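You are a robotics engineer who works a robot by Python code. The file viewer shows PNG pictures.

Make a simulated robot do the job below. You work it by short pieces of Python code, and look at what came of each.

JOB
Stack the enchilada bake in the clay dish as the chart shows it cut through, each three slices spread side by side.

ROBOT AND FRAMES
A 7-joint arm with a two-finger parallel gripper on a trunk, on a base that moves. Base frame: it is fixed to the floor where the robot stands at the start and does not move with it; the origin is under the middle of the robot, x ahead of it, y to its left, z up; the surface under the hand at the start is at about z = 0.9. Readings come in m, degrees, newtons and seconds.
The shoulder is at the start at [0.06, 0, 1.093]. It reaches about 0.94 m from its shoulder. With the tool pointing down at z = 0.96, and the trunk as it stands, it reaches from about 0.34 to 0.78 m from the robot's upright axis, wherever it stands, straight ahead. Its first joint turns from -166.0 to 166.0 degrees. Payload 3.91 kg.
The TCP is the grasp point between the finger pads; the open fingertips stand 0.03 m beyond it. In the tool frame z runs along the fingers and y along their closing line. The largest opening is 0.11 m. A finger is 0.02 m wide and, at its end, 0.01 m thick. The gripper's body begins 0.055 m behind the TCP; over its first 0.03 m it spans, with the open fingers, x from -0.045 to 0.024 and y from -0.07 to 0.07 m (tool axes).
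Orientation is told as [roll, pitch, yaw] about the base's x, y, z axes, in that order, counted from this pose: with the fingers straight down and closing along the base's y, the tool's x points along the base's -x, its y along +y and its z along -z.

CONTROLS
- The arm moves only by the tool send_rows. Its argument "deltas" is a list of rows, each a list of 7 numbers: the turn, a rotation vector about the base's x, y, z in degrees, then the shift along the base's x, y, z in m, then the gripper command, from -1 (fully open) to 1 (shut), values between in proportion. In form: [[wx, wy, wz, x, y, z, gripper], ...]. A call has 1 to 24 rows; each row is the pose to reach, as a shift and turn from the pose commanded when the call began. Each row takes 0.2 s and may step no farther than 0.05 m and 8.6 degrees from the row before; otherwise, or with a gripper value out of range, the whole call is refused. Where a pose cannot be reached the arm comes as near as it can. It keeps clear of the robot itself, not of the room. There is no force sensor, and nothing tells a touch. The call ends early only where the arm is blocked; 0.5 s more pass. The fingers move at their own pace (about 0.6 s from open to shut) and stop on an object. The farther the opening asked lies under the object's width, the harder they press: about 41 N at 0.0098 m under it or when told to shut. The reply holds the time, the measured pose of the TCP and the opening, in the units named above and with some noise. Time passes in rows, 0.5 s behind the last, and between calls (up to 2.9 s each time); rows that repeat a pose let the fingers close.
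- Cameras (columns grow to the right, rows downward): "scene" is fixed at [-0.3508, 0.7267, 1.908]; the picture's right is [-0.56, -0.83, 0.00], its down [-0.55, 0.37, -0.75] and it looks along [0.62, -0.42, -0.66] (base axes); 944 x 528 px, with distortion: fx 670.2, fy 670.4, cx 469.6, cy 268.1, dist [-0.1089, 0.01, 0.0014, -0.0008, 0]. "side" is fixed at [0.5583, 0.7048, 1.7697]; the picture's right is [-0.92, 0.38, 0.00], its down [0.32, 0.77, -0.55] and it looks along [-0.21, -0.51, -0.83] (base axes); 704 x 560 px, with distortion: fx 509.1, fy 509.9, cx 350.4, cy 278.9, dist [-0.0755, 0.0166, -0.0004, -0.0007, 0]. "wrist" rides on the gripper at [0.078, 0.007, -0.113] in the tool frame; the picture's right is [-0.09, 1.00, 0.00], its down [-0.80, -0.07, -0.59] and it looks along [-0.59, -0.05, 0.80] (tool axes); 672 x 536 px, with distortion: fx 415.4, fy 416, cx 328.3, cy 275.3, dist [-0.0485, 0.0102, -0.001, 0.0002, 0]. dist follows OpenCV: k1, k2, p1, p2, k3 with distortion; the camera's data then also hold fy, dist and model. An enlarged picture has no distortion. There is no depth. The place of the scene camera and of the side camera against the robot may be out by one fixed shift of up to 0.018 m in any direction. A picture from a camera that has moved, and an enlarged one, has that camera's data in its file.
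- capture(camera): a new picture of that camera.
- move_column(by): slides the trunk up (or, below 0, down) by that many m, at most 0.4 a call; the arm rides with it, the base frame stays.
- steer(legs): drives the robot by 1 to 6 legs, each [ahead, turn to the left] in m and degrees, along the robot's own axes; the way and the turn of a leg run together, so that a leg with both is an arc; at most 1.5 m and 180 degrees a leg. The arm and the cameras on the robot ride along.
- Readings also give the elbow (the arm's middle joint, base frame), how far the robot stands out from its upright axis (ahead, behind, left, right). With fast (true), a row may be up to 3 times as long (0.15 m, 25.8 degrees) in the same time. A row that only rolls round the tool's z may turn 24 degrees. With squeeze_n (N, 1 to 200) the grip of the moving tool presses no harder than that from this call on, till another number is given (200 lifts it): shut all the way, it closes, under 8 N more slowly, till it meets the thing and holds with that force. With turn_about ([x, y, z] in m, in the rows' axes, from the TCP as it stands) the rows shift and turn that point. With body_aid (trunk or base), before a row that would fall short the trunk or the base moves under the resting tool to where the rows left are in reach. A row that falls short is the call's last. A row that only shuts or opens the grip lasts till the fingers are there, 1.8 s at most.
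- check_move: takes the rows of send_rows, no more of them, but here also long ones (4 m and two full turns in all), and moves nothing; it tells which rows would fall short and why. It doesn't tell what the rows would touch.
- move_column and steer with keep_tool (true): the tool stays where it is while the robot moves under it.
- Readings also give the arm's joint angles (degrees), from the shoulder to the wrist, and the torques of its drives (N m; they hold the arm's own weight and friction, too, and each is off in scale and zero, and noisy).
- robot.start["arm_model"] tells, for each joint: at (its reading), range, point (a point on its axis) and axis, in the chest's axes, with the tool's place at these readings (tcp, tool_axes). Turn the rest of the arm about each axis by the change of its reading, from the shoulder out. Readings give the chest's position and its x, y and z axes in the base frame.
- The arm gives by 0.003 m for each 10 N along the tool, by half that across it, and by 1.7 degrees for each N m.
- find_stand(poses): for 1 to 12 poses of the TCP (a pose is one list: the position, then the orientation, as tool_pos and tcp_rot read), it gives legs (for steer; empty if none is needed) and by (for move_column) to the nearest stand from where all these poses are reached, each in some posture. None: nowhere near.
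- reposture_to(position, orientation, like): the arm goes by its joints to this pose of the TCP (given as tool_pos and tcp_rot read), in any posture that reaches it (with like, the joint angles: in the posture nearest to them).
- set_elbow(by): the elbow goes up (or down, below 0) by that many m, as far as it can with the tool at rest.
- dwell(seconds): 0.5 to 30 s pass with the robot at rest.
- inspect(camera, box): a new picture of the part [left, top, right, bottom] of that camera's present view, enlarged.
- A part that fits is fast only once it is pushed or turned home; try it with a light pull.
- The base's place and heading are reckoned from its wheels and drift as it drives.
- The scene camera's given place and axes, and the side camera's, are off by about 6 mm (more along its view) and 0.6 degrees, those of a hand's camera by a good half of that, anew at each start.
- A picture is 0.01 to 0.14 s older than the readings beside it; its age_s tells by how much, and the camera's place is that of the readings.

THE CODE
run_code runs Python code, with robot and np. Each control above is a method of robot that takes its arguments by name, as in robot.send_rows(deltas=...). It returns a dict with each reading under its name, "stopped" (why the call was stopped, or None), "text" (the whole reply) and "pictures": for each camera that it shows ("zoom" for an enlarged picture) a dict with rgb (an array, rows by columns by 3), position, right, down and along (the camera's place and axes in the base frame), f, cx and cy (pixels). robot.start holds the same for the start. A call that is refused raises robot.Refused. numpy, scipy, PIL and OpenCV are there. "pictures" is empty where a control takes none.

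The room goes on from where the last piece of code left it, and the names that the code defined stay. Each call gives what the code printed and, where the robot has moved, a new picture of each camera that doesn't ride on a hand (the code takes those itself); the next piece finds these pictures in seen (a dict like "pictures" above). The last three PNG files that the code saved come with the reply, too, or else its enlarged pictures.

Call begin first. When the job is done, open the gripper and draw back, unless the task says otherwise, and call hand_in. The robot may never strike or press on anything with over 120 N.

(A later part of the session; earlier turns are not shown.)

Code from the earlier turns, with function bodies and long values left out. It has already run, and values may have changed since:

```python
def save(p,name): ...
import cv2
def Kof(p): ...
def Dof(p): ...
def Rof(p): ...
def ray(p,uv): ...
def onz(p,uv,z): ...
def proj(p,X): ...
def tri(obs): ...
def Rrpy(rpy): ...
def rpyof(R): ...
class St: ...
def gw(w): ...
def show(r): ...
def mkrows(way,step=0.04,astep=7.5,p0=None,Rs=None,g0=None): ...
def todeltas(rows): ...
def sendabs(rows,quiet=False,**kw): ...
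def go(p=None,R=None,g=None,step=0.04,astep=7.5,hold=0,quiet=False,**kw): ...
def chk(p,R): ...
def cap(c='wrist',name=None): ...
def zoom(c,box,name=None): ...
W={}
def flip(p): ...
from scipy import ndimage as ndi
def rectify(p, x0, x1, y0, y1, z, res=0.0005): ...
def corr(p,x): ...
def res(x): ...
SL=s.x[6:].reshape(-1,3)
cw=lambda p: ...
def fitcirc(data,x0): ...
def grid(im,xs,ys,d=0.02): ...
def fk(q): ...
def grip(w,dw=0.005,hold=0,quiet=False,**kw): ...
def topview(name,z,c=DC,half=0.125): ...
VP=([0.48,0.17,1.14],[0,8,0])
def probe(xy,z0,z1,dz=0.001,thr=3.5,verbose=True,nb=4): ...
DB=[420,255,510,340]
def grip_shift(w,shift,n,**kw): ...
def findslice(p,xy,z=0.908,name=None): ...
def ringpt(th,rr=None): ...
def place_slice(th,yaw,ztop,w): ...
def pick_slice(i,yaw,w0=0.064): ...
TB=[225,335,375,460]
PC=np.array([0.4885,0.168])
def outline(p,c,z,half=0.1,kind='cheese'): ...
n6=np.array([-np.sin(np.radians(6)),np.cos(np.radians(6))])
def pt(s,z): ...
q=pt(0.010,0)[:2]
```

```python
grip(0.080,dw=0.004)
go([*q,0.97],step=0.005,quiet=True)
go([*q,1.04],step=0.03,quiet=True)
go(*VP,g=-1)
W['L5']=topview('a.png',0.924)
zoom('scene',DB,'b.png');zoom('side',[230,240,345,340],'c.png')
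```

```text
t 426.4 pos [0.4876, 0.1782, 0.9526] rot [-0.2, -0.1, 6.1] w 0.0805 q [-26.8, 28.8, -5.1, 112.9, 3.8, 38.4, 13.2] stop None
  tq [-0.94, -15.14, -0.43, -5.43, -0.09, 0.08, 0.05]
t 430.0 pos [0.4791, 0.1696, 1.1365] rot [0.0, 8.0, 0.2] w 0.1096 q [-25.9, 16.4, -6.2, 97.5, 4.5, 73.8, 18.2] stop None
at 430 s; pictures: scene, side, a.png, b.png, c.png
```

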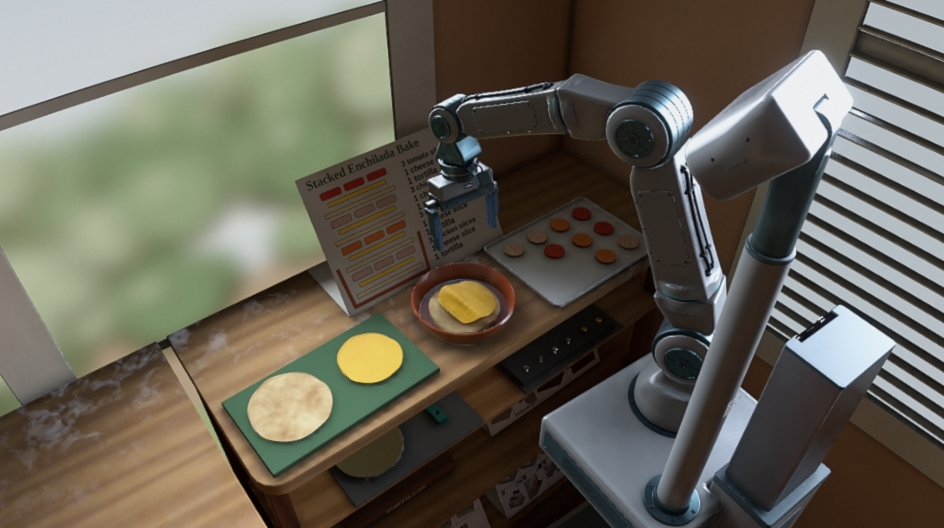

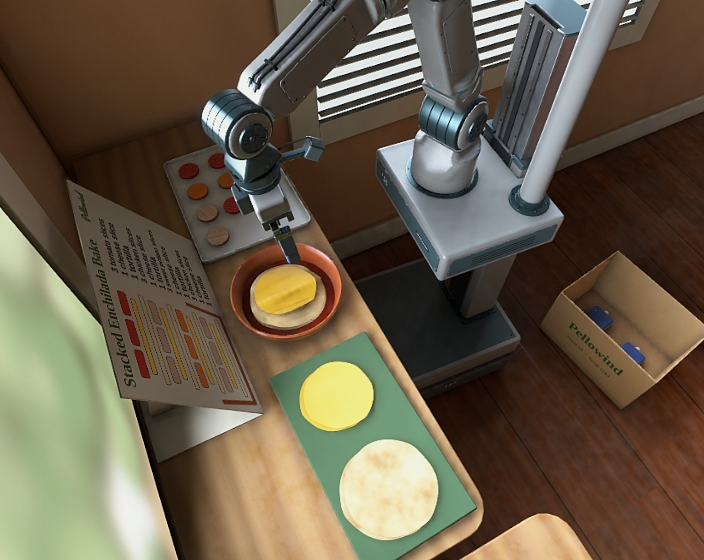

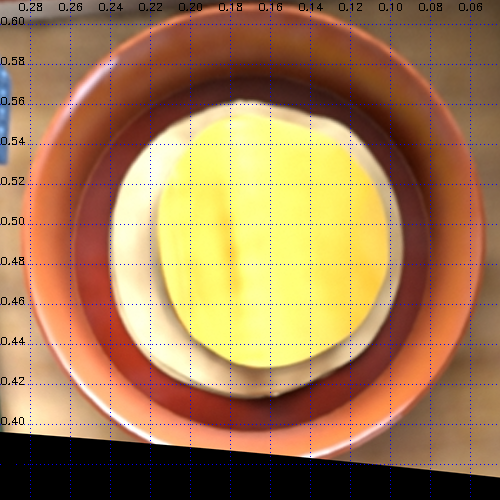

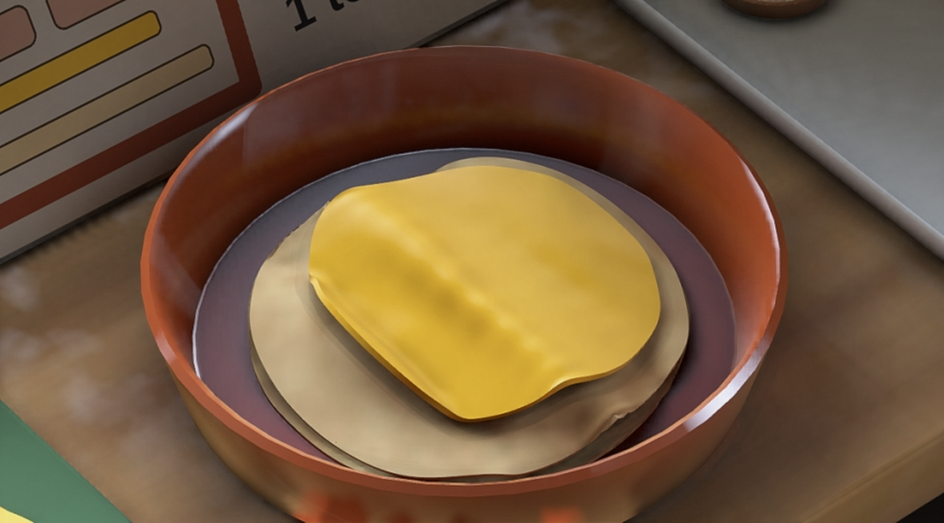

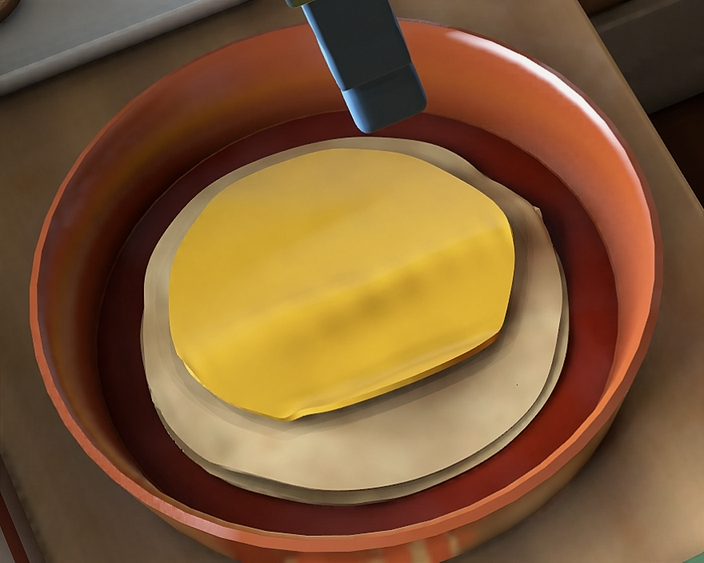

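```python
go([0.486,0.200,1.02],[0,0,96],g=gw(0.018),quiet=True)
go([0.486,0.200,0.975],step=0.015,quiet=True)
go([0.486,0.200,0.965],step=0.004,quiet=True)
zoom('scene',DB,'a.png')
go([0.485,0.213,0.958],step=0.003,quiet=True)
o=probe([0.485,0.213],0.958,0.949,thr=3,nb=3)
zoom('scene',DB,'b.png')
robot.dwell(seconds=2)
go([0.485,0.214,0.98],step=0.006,quiet=True)
zoom('side',[230,240,345,340],'c.png')
```

```text
0.9580 -1.5mm -0.0N | 0.9570 -0.4mm 0.1N | 0.9560 0.0mm 0.9N | 0.9550 -0.9mm 0.1N | 0.9540 0.2mm -0.1N | 0.9530 0.2mm 1.3N | 0.9520 0.9mm 2.4N | 0.9510 0.4mm 4.2N
at 444 s; pictures: scene, side, a.png, b.png, c.png
```

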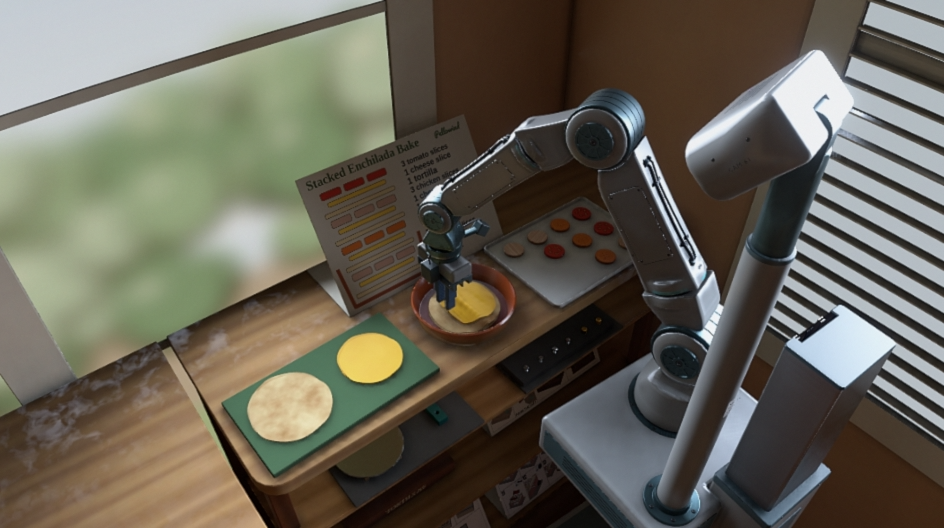

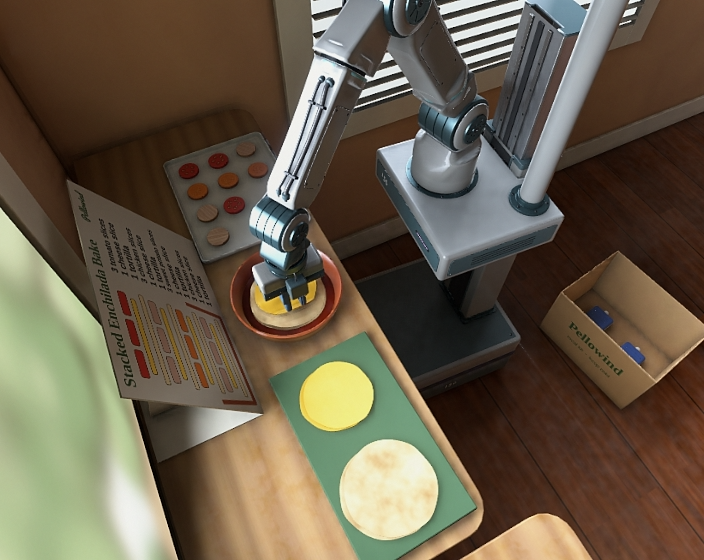

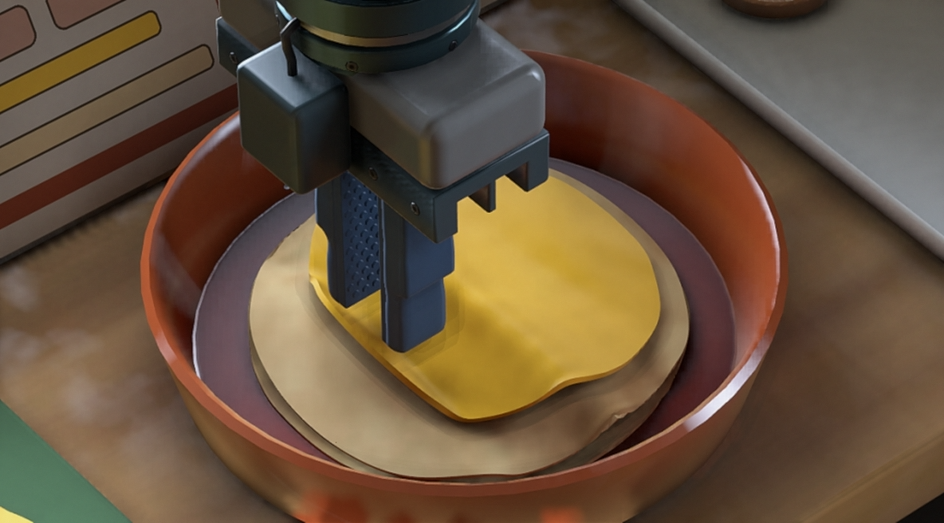

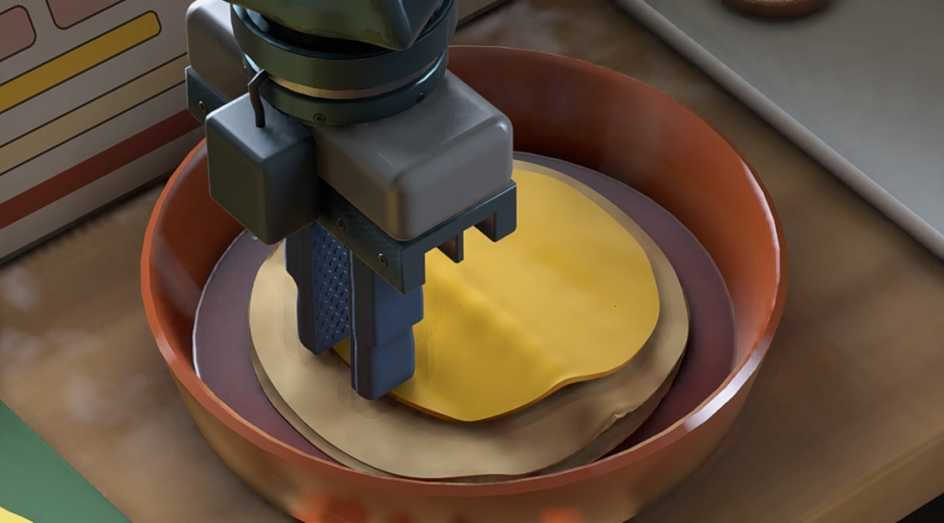

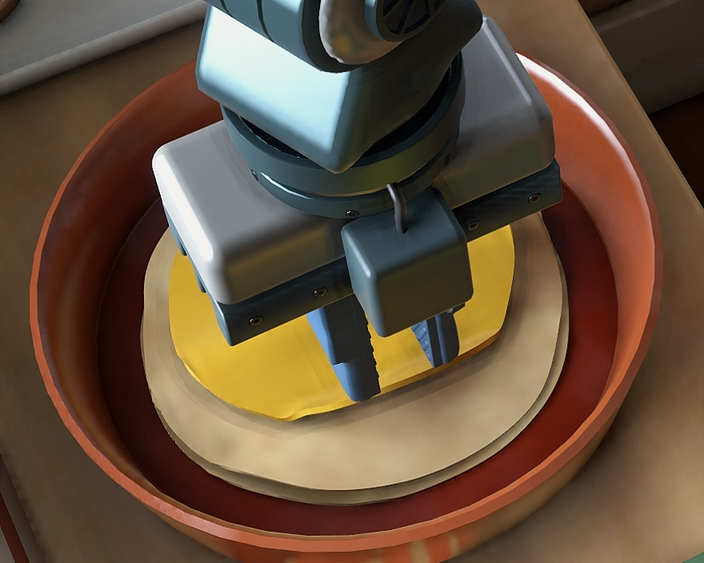

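```python
go([0.485,0.214,1.04],step=0.03,quiet=True)
go([0.47,0.215,1.04],[0,0,0],g=-1,quiet=True)
print(chk([0.46,0.225,1.0],[0,-25,-30]))
go([0.465,0.225,1.02],[0,-25,-30],astep=4,quiet=True)
go([0.465,0.225,1.0],step=0.01)
p=cap('wrist');c=proj(cw(p),[0.485,0.205,0.925]);print(c)
z=zoom('wrist',[c[0]-130,max(0,c[1]-100),c[0]+130,c[1]+100]);save(flip(z),'a.png')
zoom('scene',[435,280,495,325],'b.png');zoom('side',[255,275,325,325],'c.png')
```

```text
every row is in reach
t 450.8 pos [0.4635, 0.2261, 0.9993] rot [-0.2, -25.0, -29.8] w 0.1098 q [-63.3, 24.0, -28.7, 119.1, -22.7, 31.9, 86.1] stop None
[306.5373 159.8851]
at 451 s; pictures: scene, side, a.png, b.png, c.png
```

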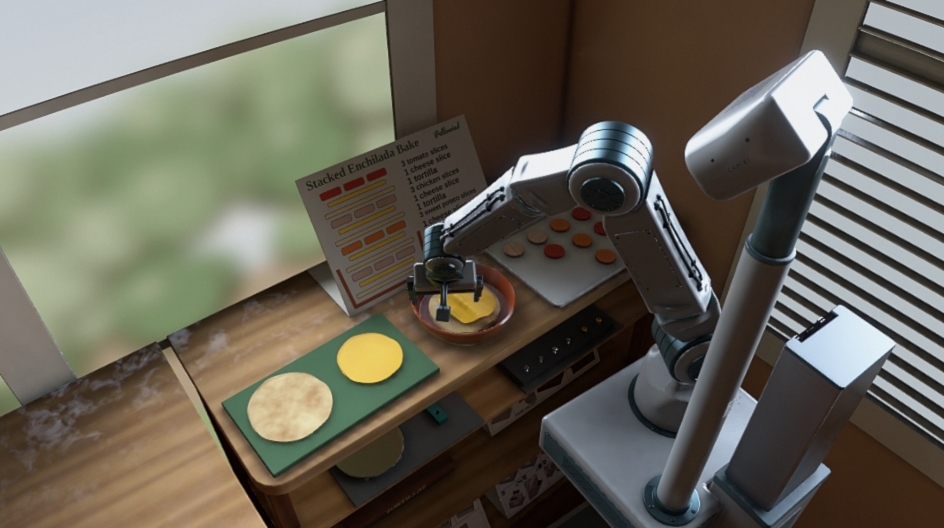

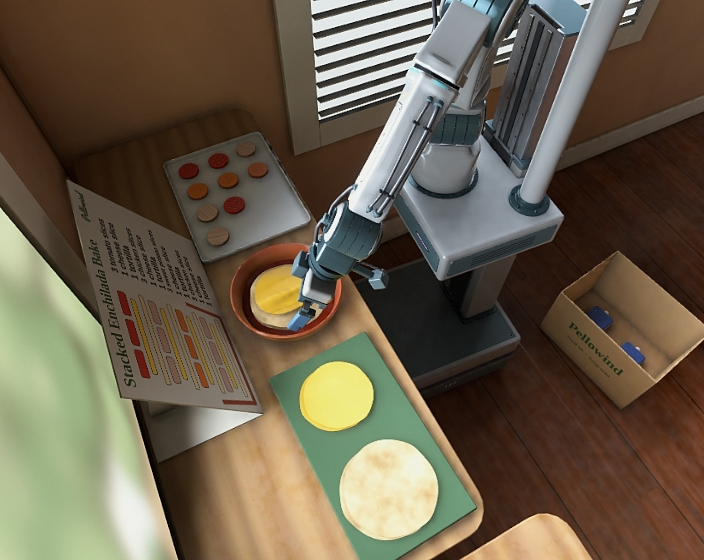

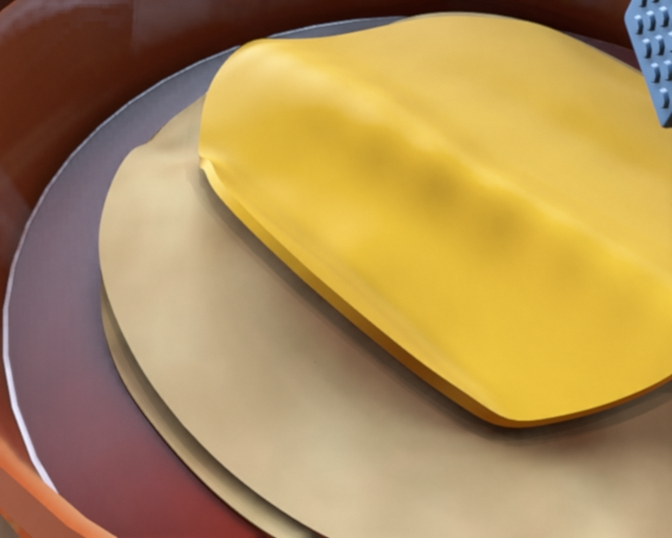

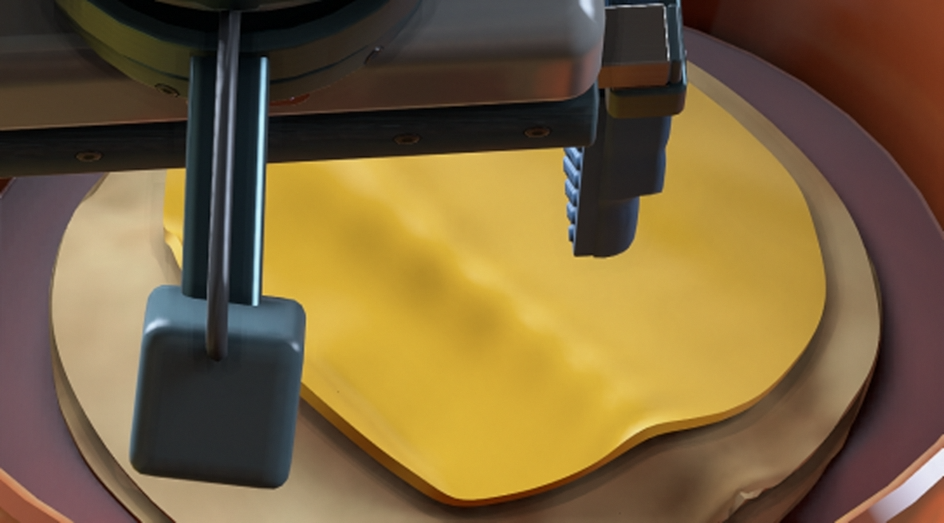

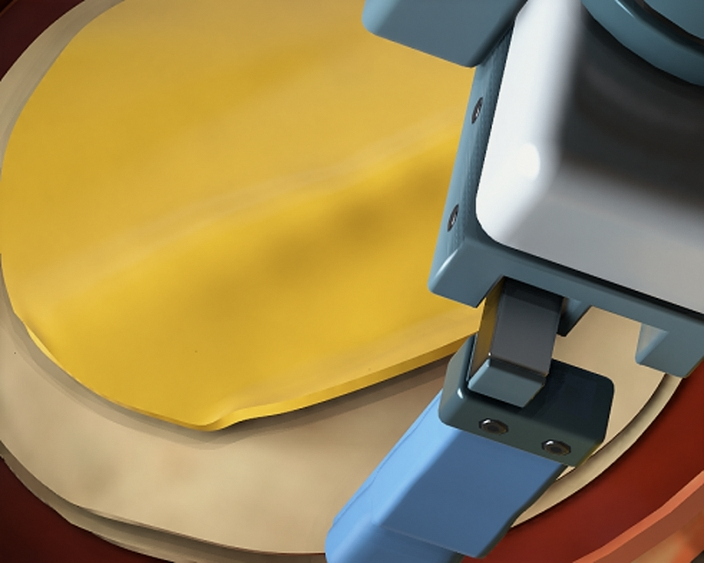

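```python
go([0.465,0.225,1.04],step=0.02,quiet=True)
go([0.48,0.19,1.05],[0,0,0],astep=5,quiet=True)
rc=[0.487,0.175]
go([*rc,1.02],[0,0,96],g=gw(0.07),quiet=True)
go([*rc,0.975],step=0.015,quiet=True)
go([*rc,0.960],step=0.004,quiet=True)
o=probe(rc,0.959,0.949,thr=3.5,nb=3)
robot.dwell(seconds=2)
go([*rc,0.972],step=0.006,quiet=True)
grip(0.02,dw=0.02,quiet=True)
go([*rc,0.960],step=0.004,quiet=True)
o=probe(rc,0.959,0.949,thr=3.5,nb=3)
robot.dwell(seconds=2)
go([*rc,0.975],step=0.006,quiet=True)
go([*rc,1.04],step=0.03,quiet=True)
go(*VP,g=-1)
W['L5']=topview('a.png',0.924)
zoom('scene',DB,'b.png');zoom('side',[230,240,345,340],'c.png')
```

```text
0.9590 -0.5mm -0.0N | 0.9580 -1.4mm 0.1N | 0.9570 -0.8mm -0.3N | 0.9560 0.1mm 0.5N | 0.9550 0.3mm -0.1N | 0.9540 0.0mm 0.0N | 0.9530 -0.3mm 0.8N | 0.9520 0.3mm 1.8N | 0.9510 1.3mm 3.1N | 0.9500 2.2mm 7.0N
0.9590 0.2mm -0.0N | 0.9580 -1.4mm -0.1N | 0.9570 -0.4mm -0.4N | 0.9560 0.7mm 0.7N | 0.9550 0.0mm 1.2N | 0.9540 -0.8mm 0.3N | 0.9530 0.6mm 1.1N | 0.9520 1.6mm 2.3N | 0.9510 2.1mm 3.6N
t 480.3 pos [0.4803, 0.1707, 1.1393] rot [0.0, 7.6, 0.1] w 0.1102 q [-26.3, 16.4, -6.7, 97.2, 4.7, 73.8, 18.2] stop None
at 480 s; pictures: scene, side, a.png, b.png, c.png
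```

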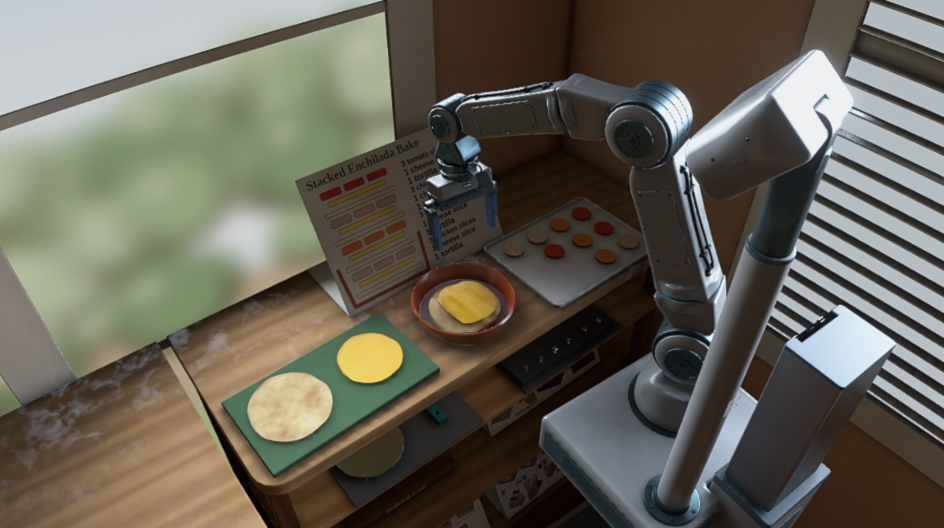

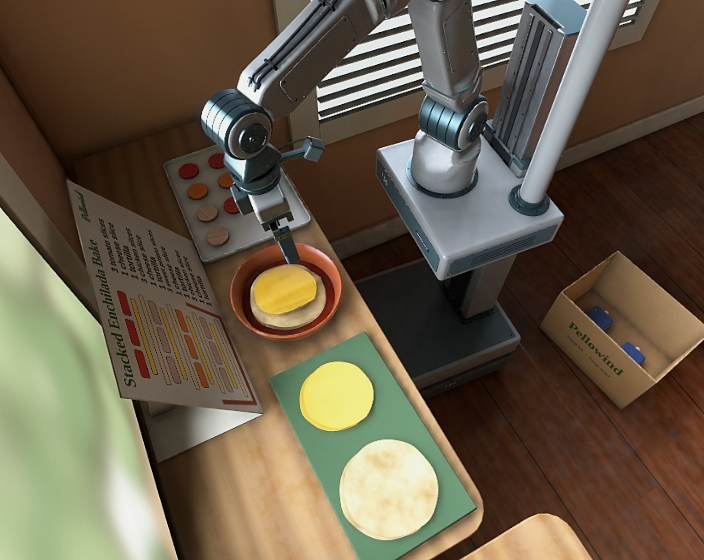

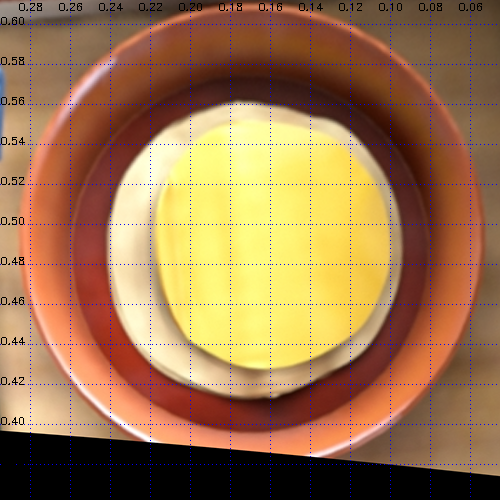

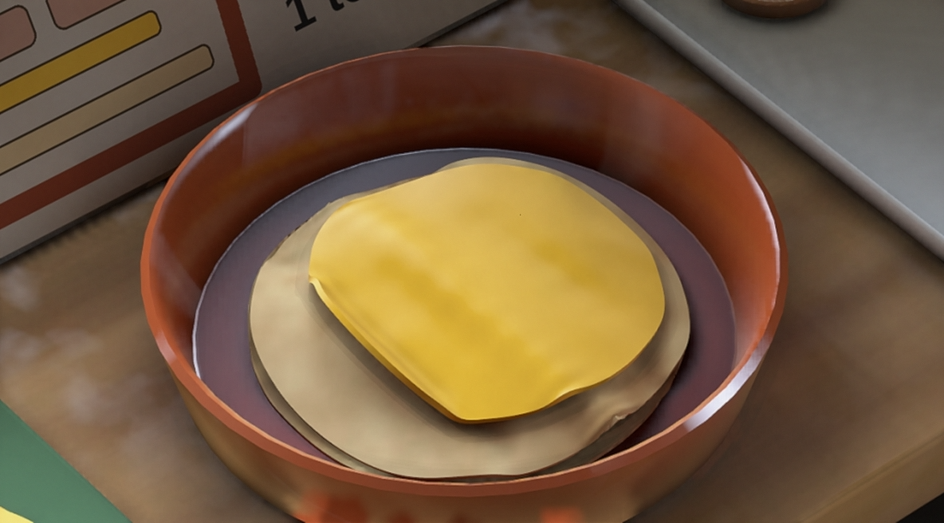

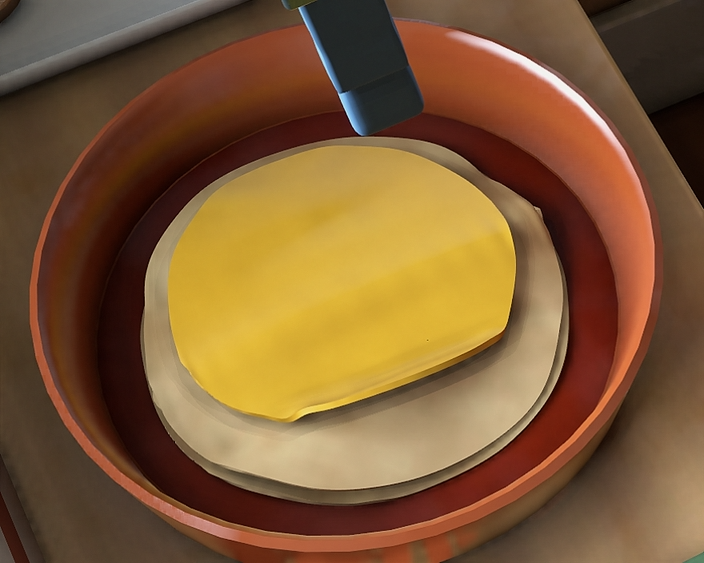

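```python
RC=np.array([0.4885,0.165]);RR=0.031
w=pick_slice(1,40,0.066);cap('wrist','a.png')
place_slice(66,66,0.9250,w)
zoom('scene',DB,'b.png')
w=pick_slice(5,-40,0.066)
place_slice(-54,-54,0.9243,w)
zoom('scene',DB,'c.png')
```

```text
slice 1 sp [ 0.4439 -0.1908] [ 0.4433 -0.1912] 0.053721840628899564
t 490.5 pos [0.4417, -0.1909, 0.9983] rot [0.1, 0.0, 39.7] w 0.0451 q [13.3, 20.5, -15.6, 117.9, 8.0, 42.6, -73.6] stop None
t 496.9 pos [0.5003, 0.1942, 0.9543] rot [0.1, 0.1, 65.9] w 0.0451 q [-23.7, 30.5, 0.2, 109.0, 0.0, 40.6, -42.1] stop None
  tq [-0.24, -16.52, -0.02, -5.85, 0.0, 0.07, -0.04] [-0.55, -15.98, -0.12, -5.94, -0.05, 0.06, 0.01]
slice 5 sp [ 0.5183 -0.1855] [ 0.5169 -0.1848] 0.052783395649533334
t 510.7 pos [0.5164, -0.1844, 0.9995] rot [0.1, 0.2, -39.9] w 0.0455 q [-0.2, 30.4, -29.0, 104.8, 18.9, 49.8, 2.0] stop None
t 516.6 pos [0.5068, 0.1394, 0.9561] rot [0.1, -0.2, -54.2] w 0.0455 q [-37.4, 31.1, -25.2, 111.9, 19.7, 40.9, 54.6] stop None
  tq [-0.8, -15.93, -2.11, -5.83, 0.05, 0.04, 0.01] [-0.2, -15.71, -1.77, -5.73, 0.13, 0.04, 0.01]
at 519 s; pictures: scene, side, a.png, b.png, c.png
```

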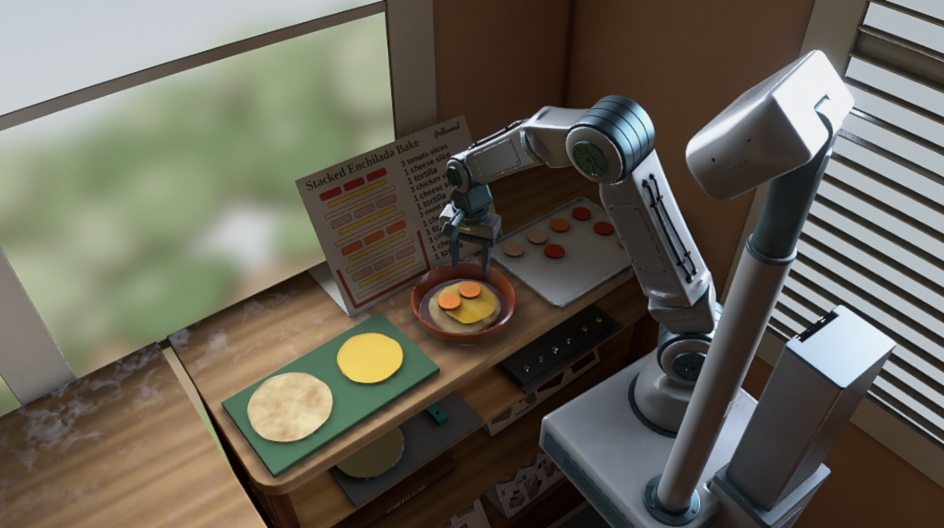

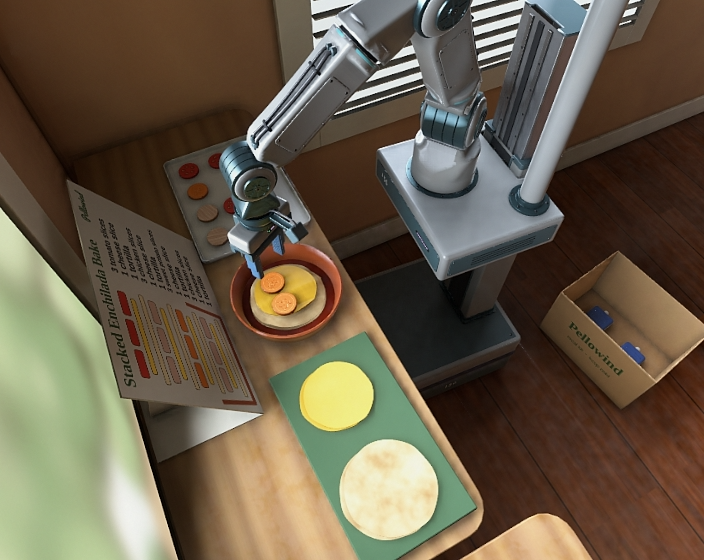

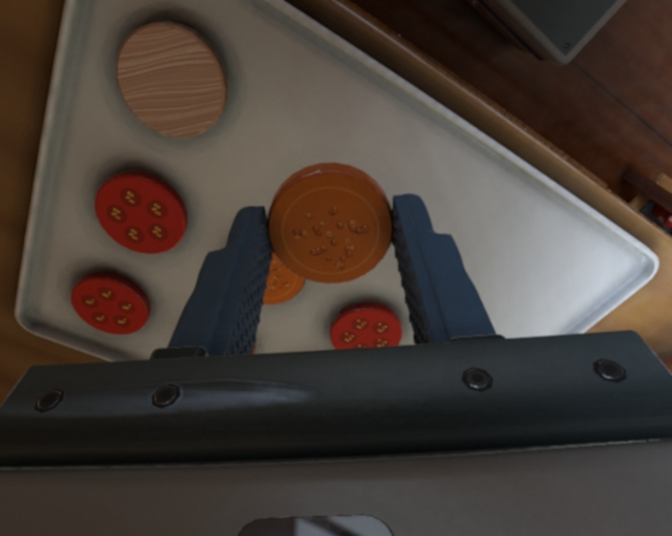

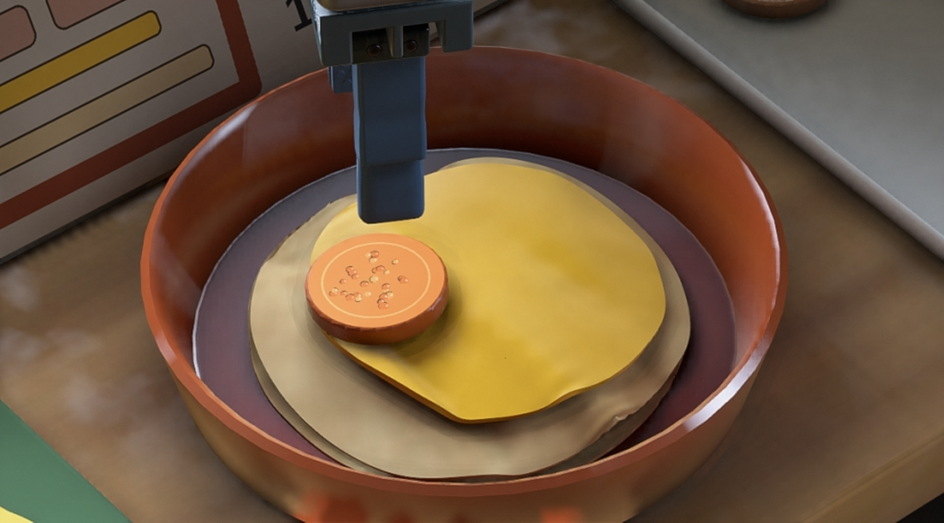

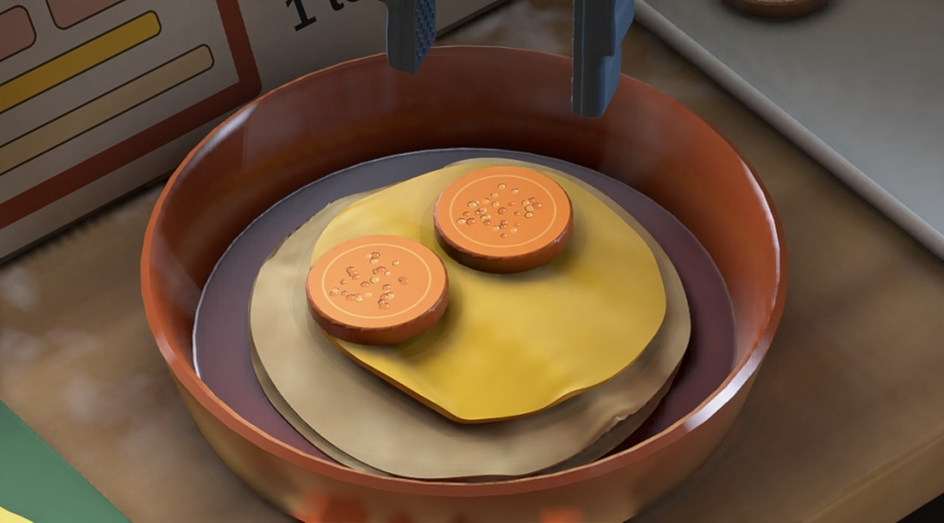

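```python
w=pick_slice(9,15,0.063)
place_slice(186,6,0.9245,w)
go(*VP,g=-1)
W['L6']=topview('a.png',0.931)
zoom('scene',DB,'b.png');zoom('side',[230,240,345,340],'c.png')
```

```text
slice 9 sp [ 0.5912 -0.1789] [ 0.5888 -0.1805] 0.05677468681058625
Traceback (most recent call last):
  File "code74", line 2, in <module>
    w=pick_slice(9,15,0.063)
  File "code52", line 8, in pick_slice
    assert np.linalg.norm(c-s)<0.008 and 0.042<d<0.056
           ^^^^^^^^^^^^^^^^^^^^^^^^^^^^^^^^^^^^^^^^^^^
AssertionError
at 523 s; pictures: scene, side
```

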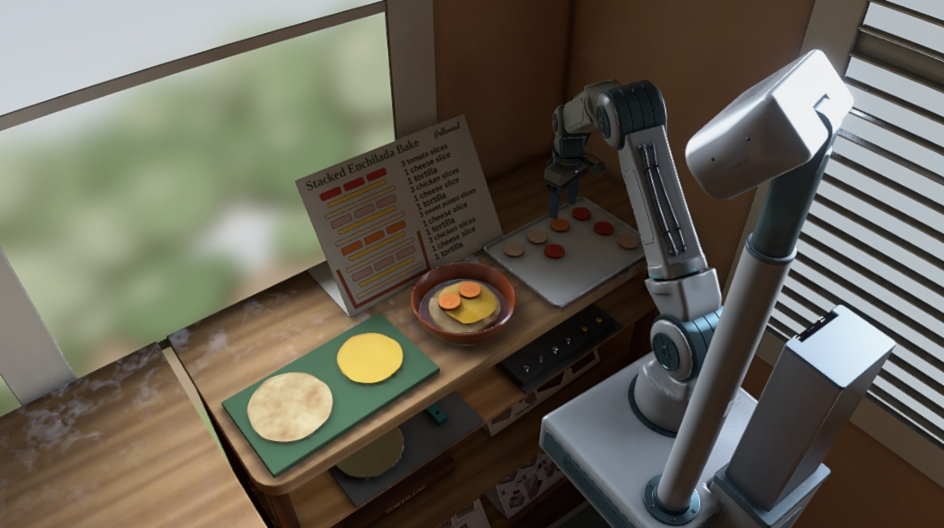

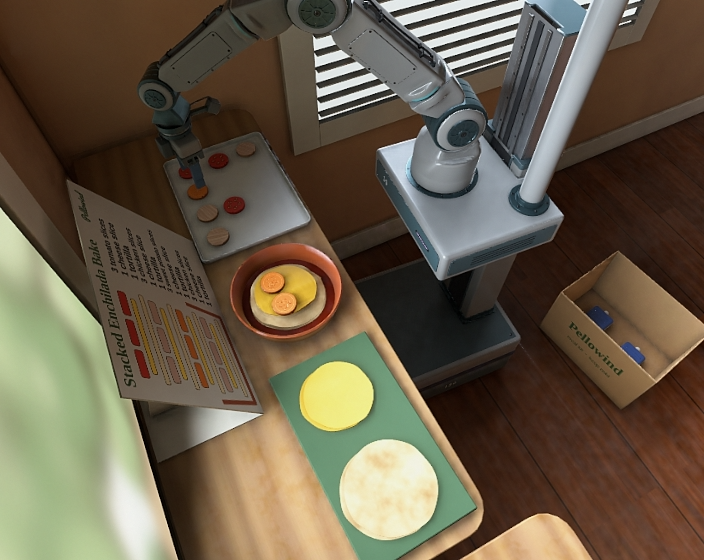

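```python
def findslice(p,xy,z=0.912,name=None):
    a,xs,ys=rectify(cw(p),xy[0]-0.04,xy[0]+0.04,xy[1]-0.04,xy[1]+0.04,z,res=0.00025)
    im=cv2.GaussianBlur(a,(0,0),1.5).astype(float)
    f=(im[...,0]-im[...,2])/(im.sum(2)+1)
    I,J=np.mgrid[:f.shape[0],:f.shape[1]];rr=np.hypot(I-160,J-160)*0.00025
    fi=np.median(f[rr<0.016]);fo=np.median(f[(rr>0.03)&(rr<0.036)])
    m=f>(fi+fo)/2
    m=ndi.binary_fill_holes(ndi.binary_closing(m,iterations=2));m=ndi.binary_opening(m,iterations=3);lab,n=ndi.label(m)
    mm=lab==lab[160,160];i,j=np.nonzero(mm)
    c=np.array([xs[i].mean(),ys[j].mean()]);d=2*np.sqrt(mm.sum()/np.pi)*0.00025
    if name: save(grid(a,xs,ys,0.01),name)
    return c,d
p=cap('wrist','a.png');print(findslice(p,SL[9][:2],name='b.png'))
```

```text
(array([ 0.5927, -0.1776]), np.float64(0.04968473351872628))
at 523 s; pictures: a.png, b.png
```

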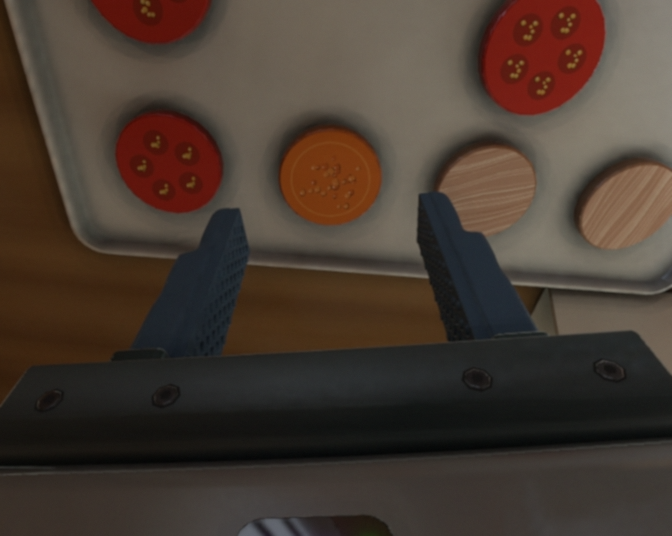

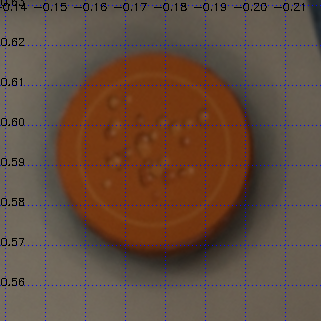

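```python
w=pick_slice(9,15,0.063)
place_slice(186,6,0.9245,w)
go(*VP,g=-1)
W['L6']=topview('a.png',0.931)
zoom('scene',DB,'b.png');zoom('side',[230,240,345,340],'c.png')
```

```text
slice 9 sp [ 0.5912 -0.1789] [ 0.591  -0.1777] 0.04943504982475544
t 530.7 pos [0.5891, -0.1771, 1.0015] rot [0.2, 0.0, 15.0] w 0.0458 q [7.7, 36.5, -15.7, 90.2, 11.6, 54.9, -42.2] stop None
t 536.9 pos [0.4585, 0.1613, 0.9566] rot [0.0, 0.0, 5.8] w 0.0458 q [-31.4, 25.3, -10.9, 119.3, 7.7, 36.0, 9.4] stop None
  tq [-0.33, -14.83, -0.54, -5.93, -0.01, 0.09, -0.03] [-0.43, -13.96, -0.59, -5.51, -0.02, 0.11, 0.08]
t 540.6 pos [0.4786, 0.1723, 1.1418] rot [-0.1, 7.8, -0.2] w 0.1098 q [-31.2, 16.5, -12.6, 97.3, 6.2, 74.1, 16.9] stop None
at 541 s; pictures: scene, side, a.png, b.png, c.png
```

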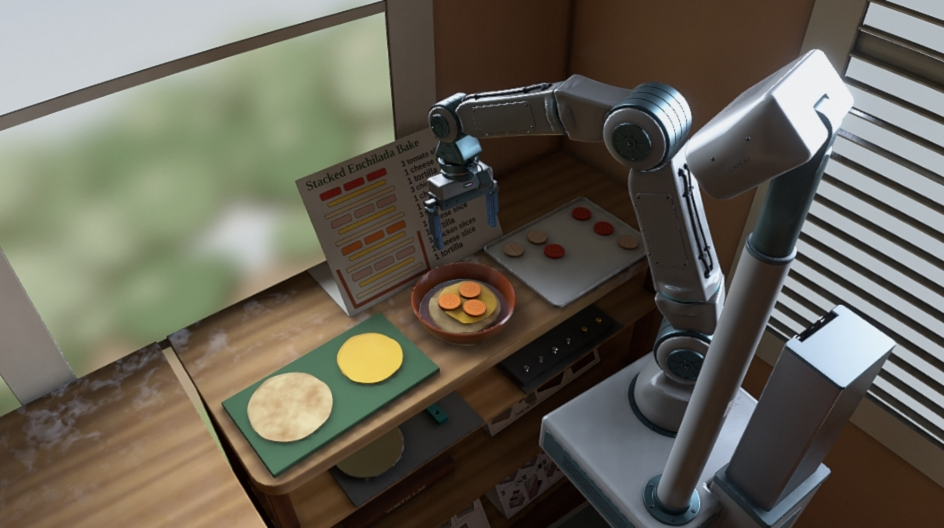

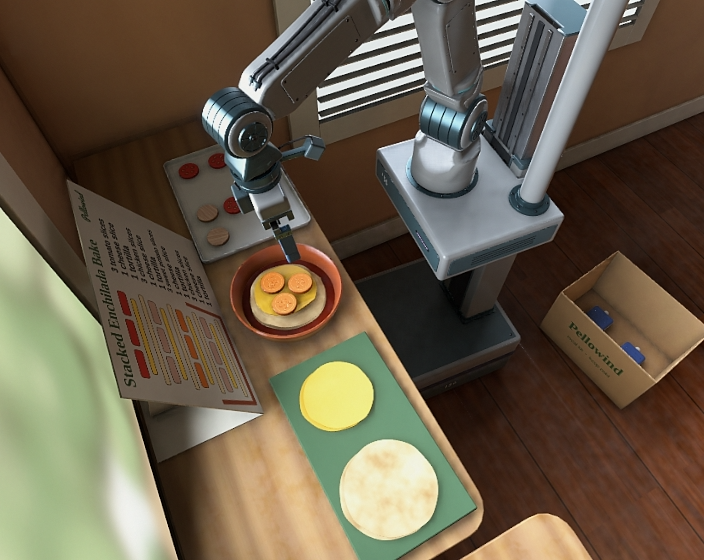

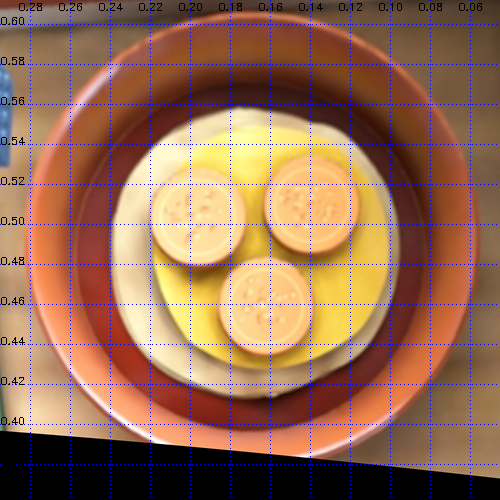

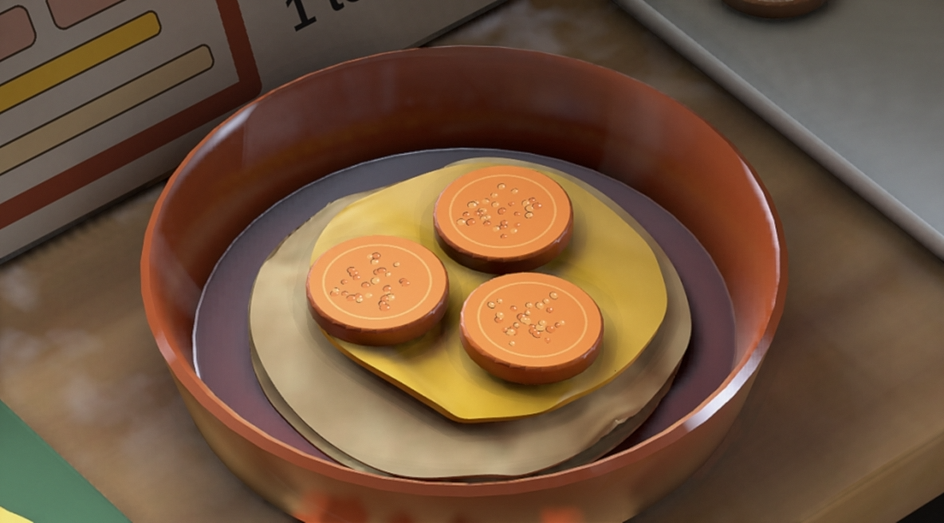

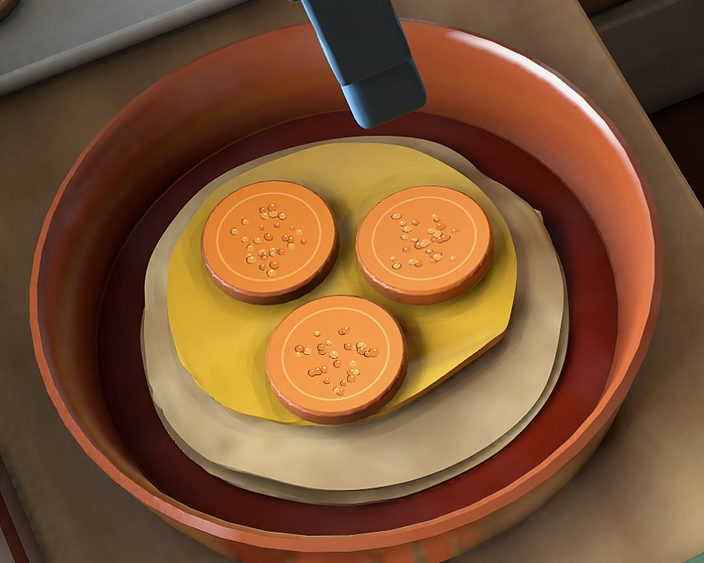

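```python
go([0.44,0.40,1.10],[0,0,3],quiet=True,squeeze_n=200)
go([0.45,0.57,1.06],[0,3,0])
p=cap();P=outline(p,[0.452,0.571],0.9155,0.1)
a,xs,ys=rectify(cw(p),0.34,0.56,0.46,0.68,0.9155);save(grid(a,xs,ys),'a.png')
zoom('scene',[235,360,355,455],'b.png')
```

```text
t 544.0 pos [0.4505, 0.5715, 1.058] rot [0.1, 3.1, -0.1] w 0.1098 q [-56.2, 59.1, -4.7, 36.2, 6.7, 86.6, 53.3] stop None
x 0.3765000000000194 0.5360000000000018 y 0.4940000000000194 0.6490000000000024 centroid [0.4545 0.5723]
at 544 s; pictures: scene, side, a.png, b.png
```

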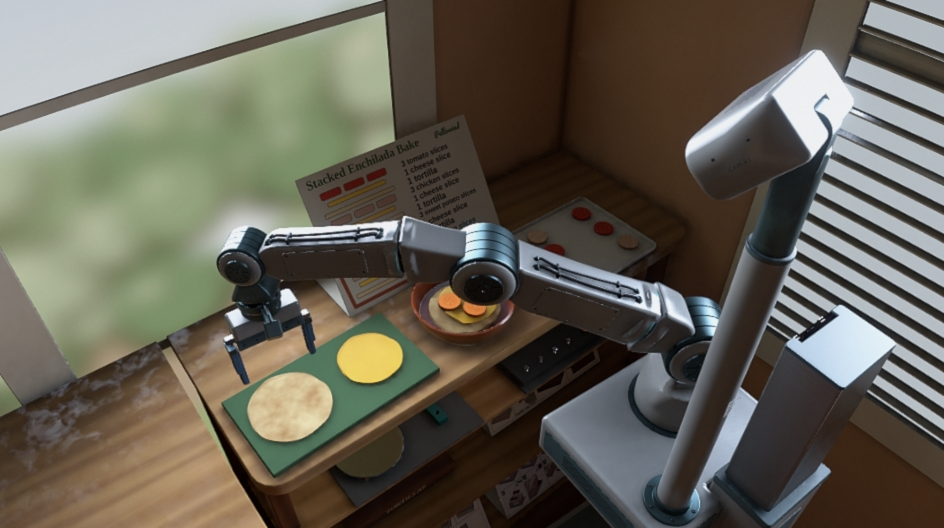

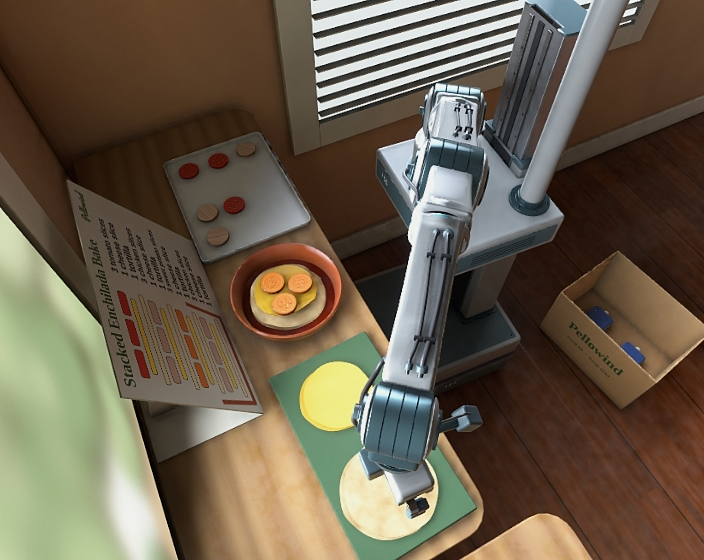

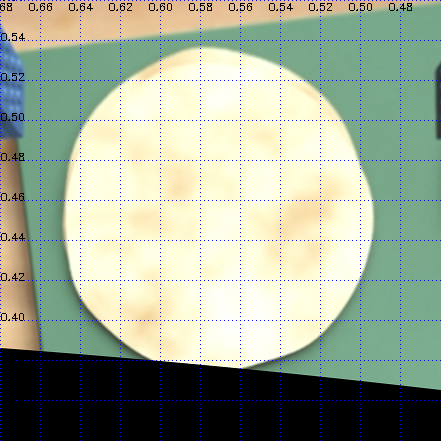

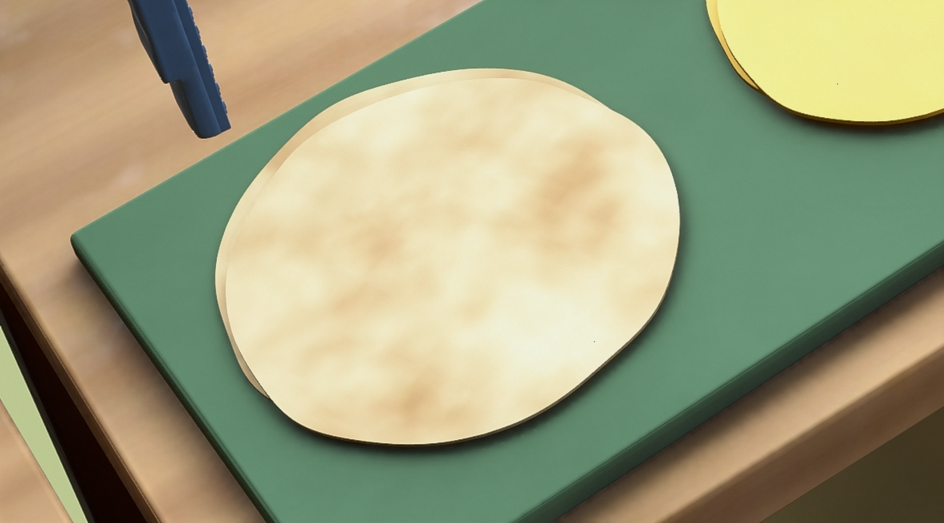

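```python
tc=[0.451,0.572]
go([*tc,1.0],[0,0,6],g=gw(0.07),quiet=True)
go([*tc,0.963],step=0.015,quiet=True)
go([*tc,0.954],step=0.005,quiet=True)
o=probe(tc,0.953,0.940,thr=3.5)
grip(0.045)
zoom('scene',TB,'a.png');cap('wrist','b.png')
```

```text
0.9530 0.3mm -0.0N | 0.9520 -0.4mm 0.0N | 0.9510 0.4mm 0.3N | 0.9500 0.1mm -0.2N | 0.9490 -0.6mm 0.2N | 0.9480 -1.4mm -0.0N | 0.9470 -0.1mm 0.2N | 0.9460 -0.1mm -0.3N | 0.9450 0.6mm 2.6N | 0.9440 1.5mm 3.8N
t 559.0 pos [0.4497, 0.573, 0.9455] rot [-0.2, -0.2, 6.2] w 0.0449 q [-57.6, 61.9, -4.6, 49.1, 4.1, 69.2, 47.8] stop None
  tq [-0.46, -21.93, -0.09, -6.78, 0.04, -0.03, -0.04]
at 559 s; pictures: scene, side, a.png, b.png
```

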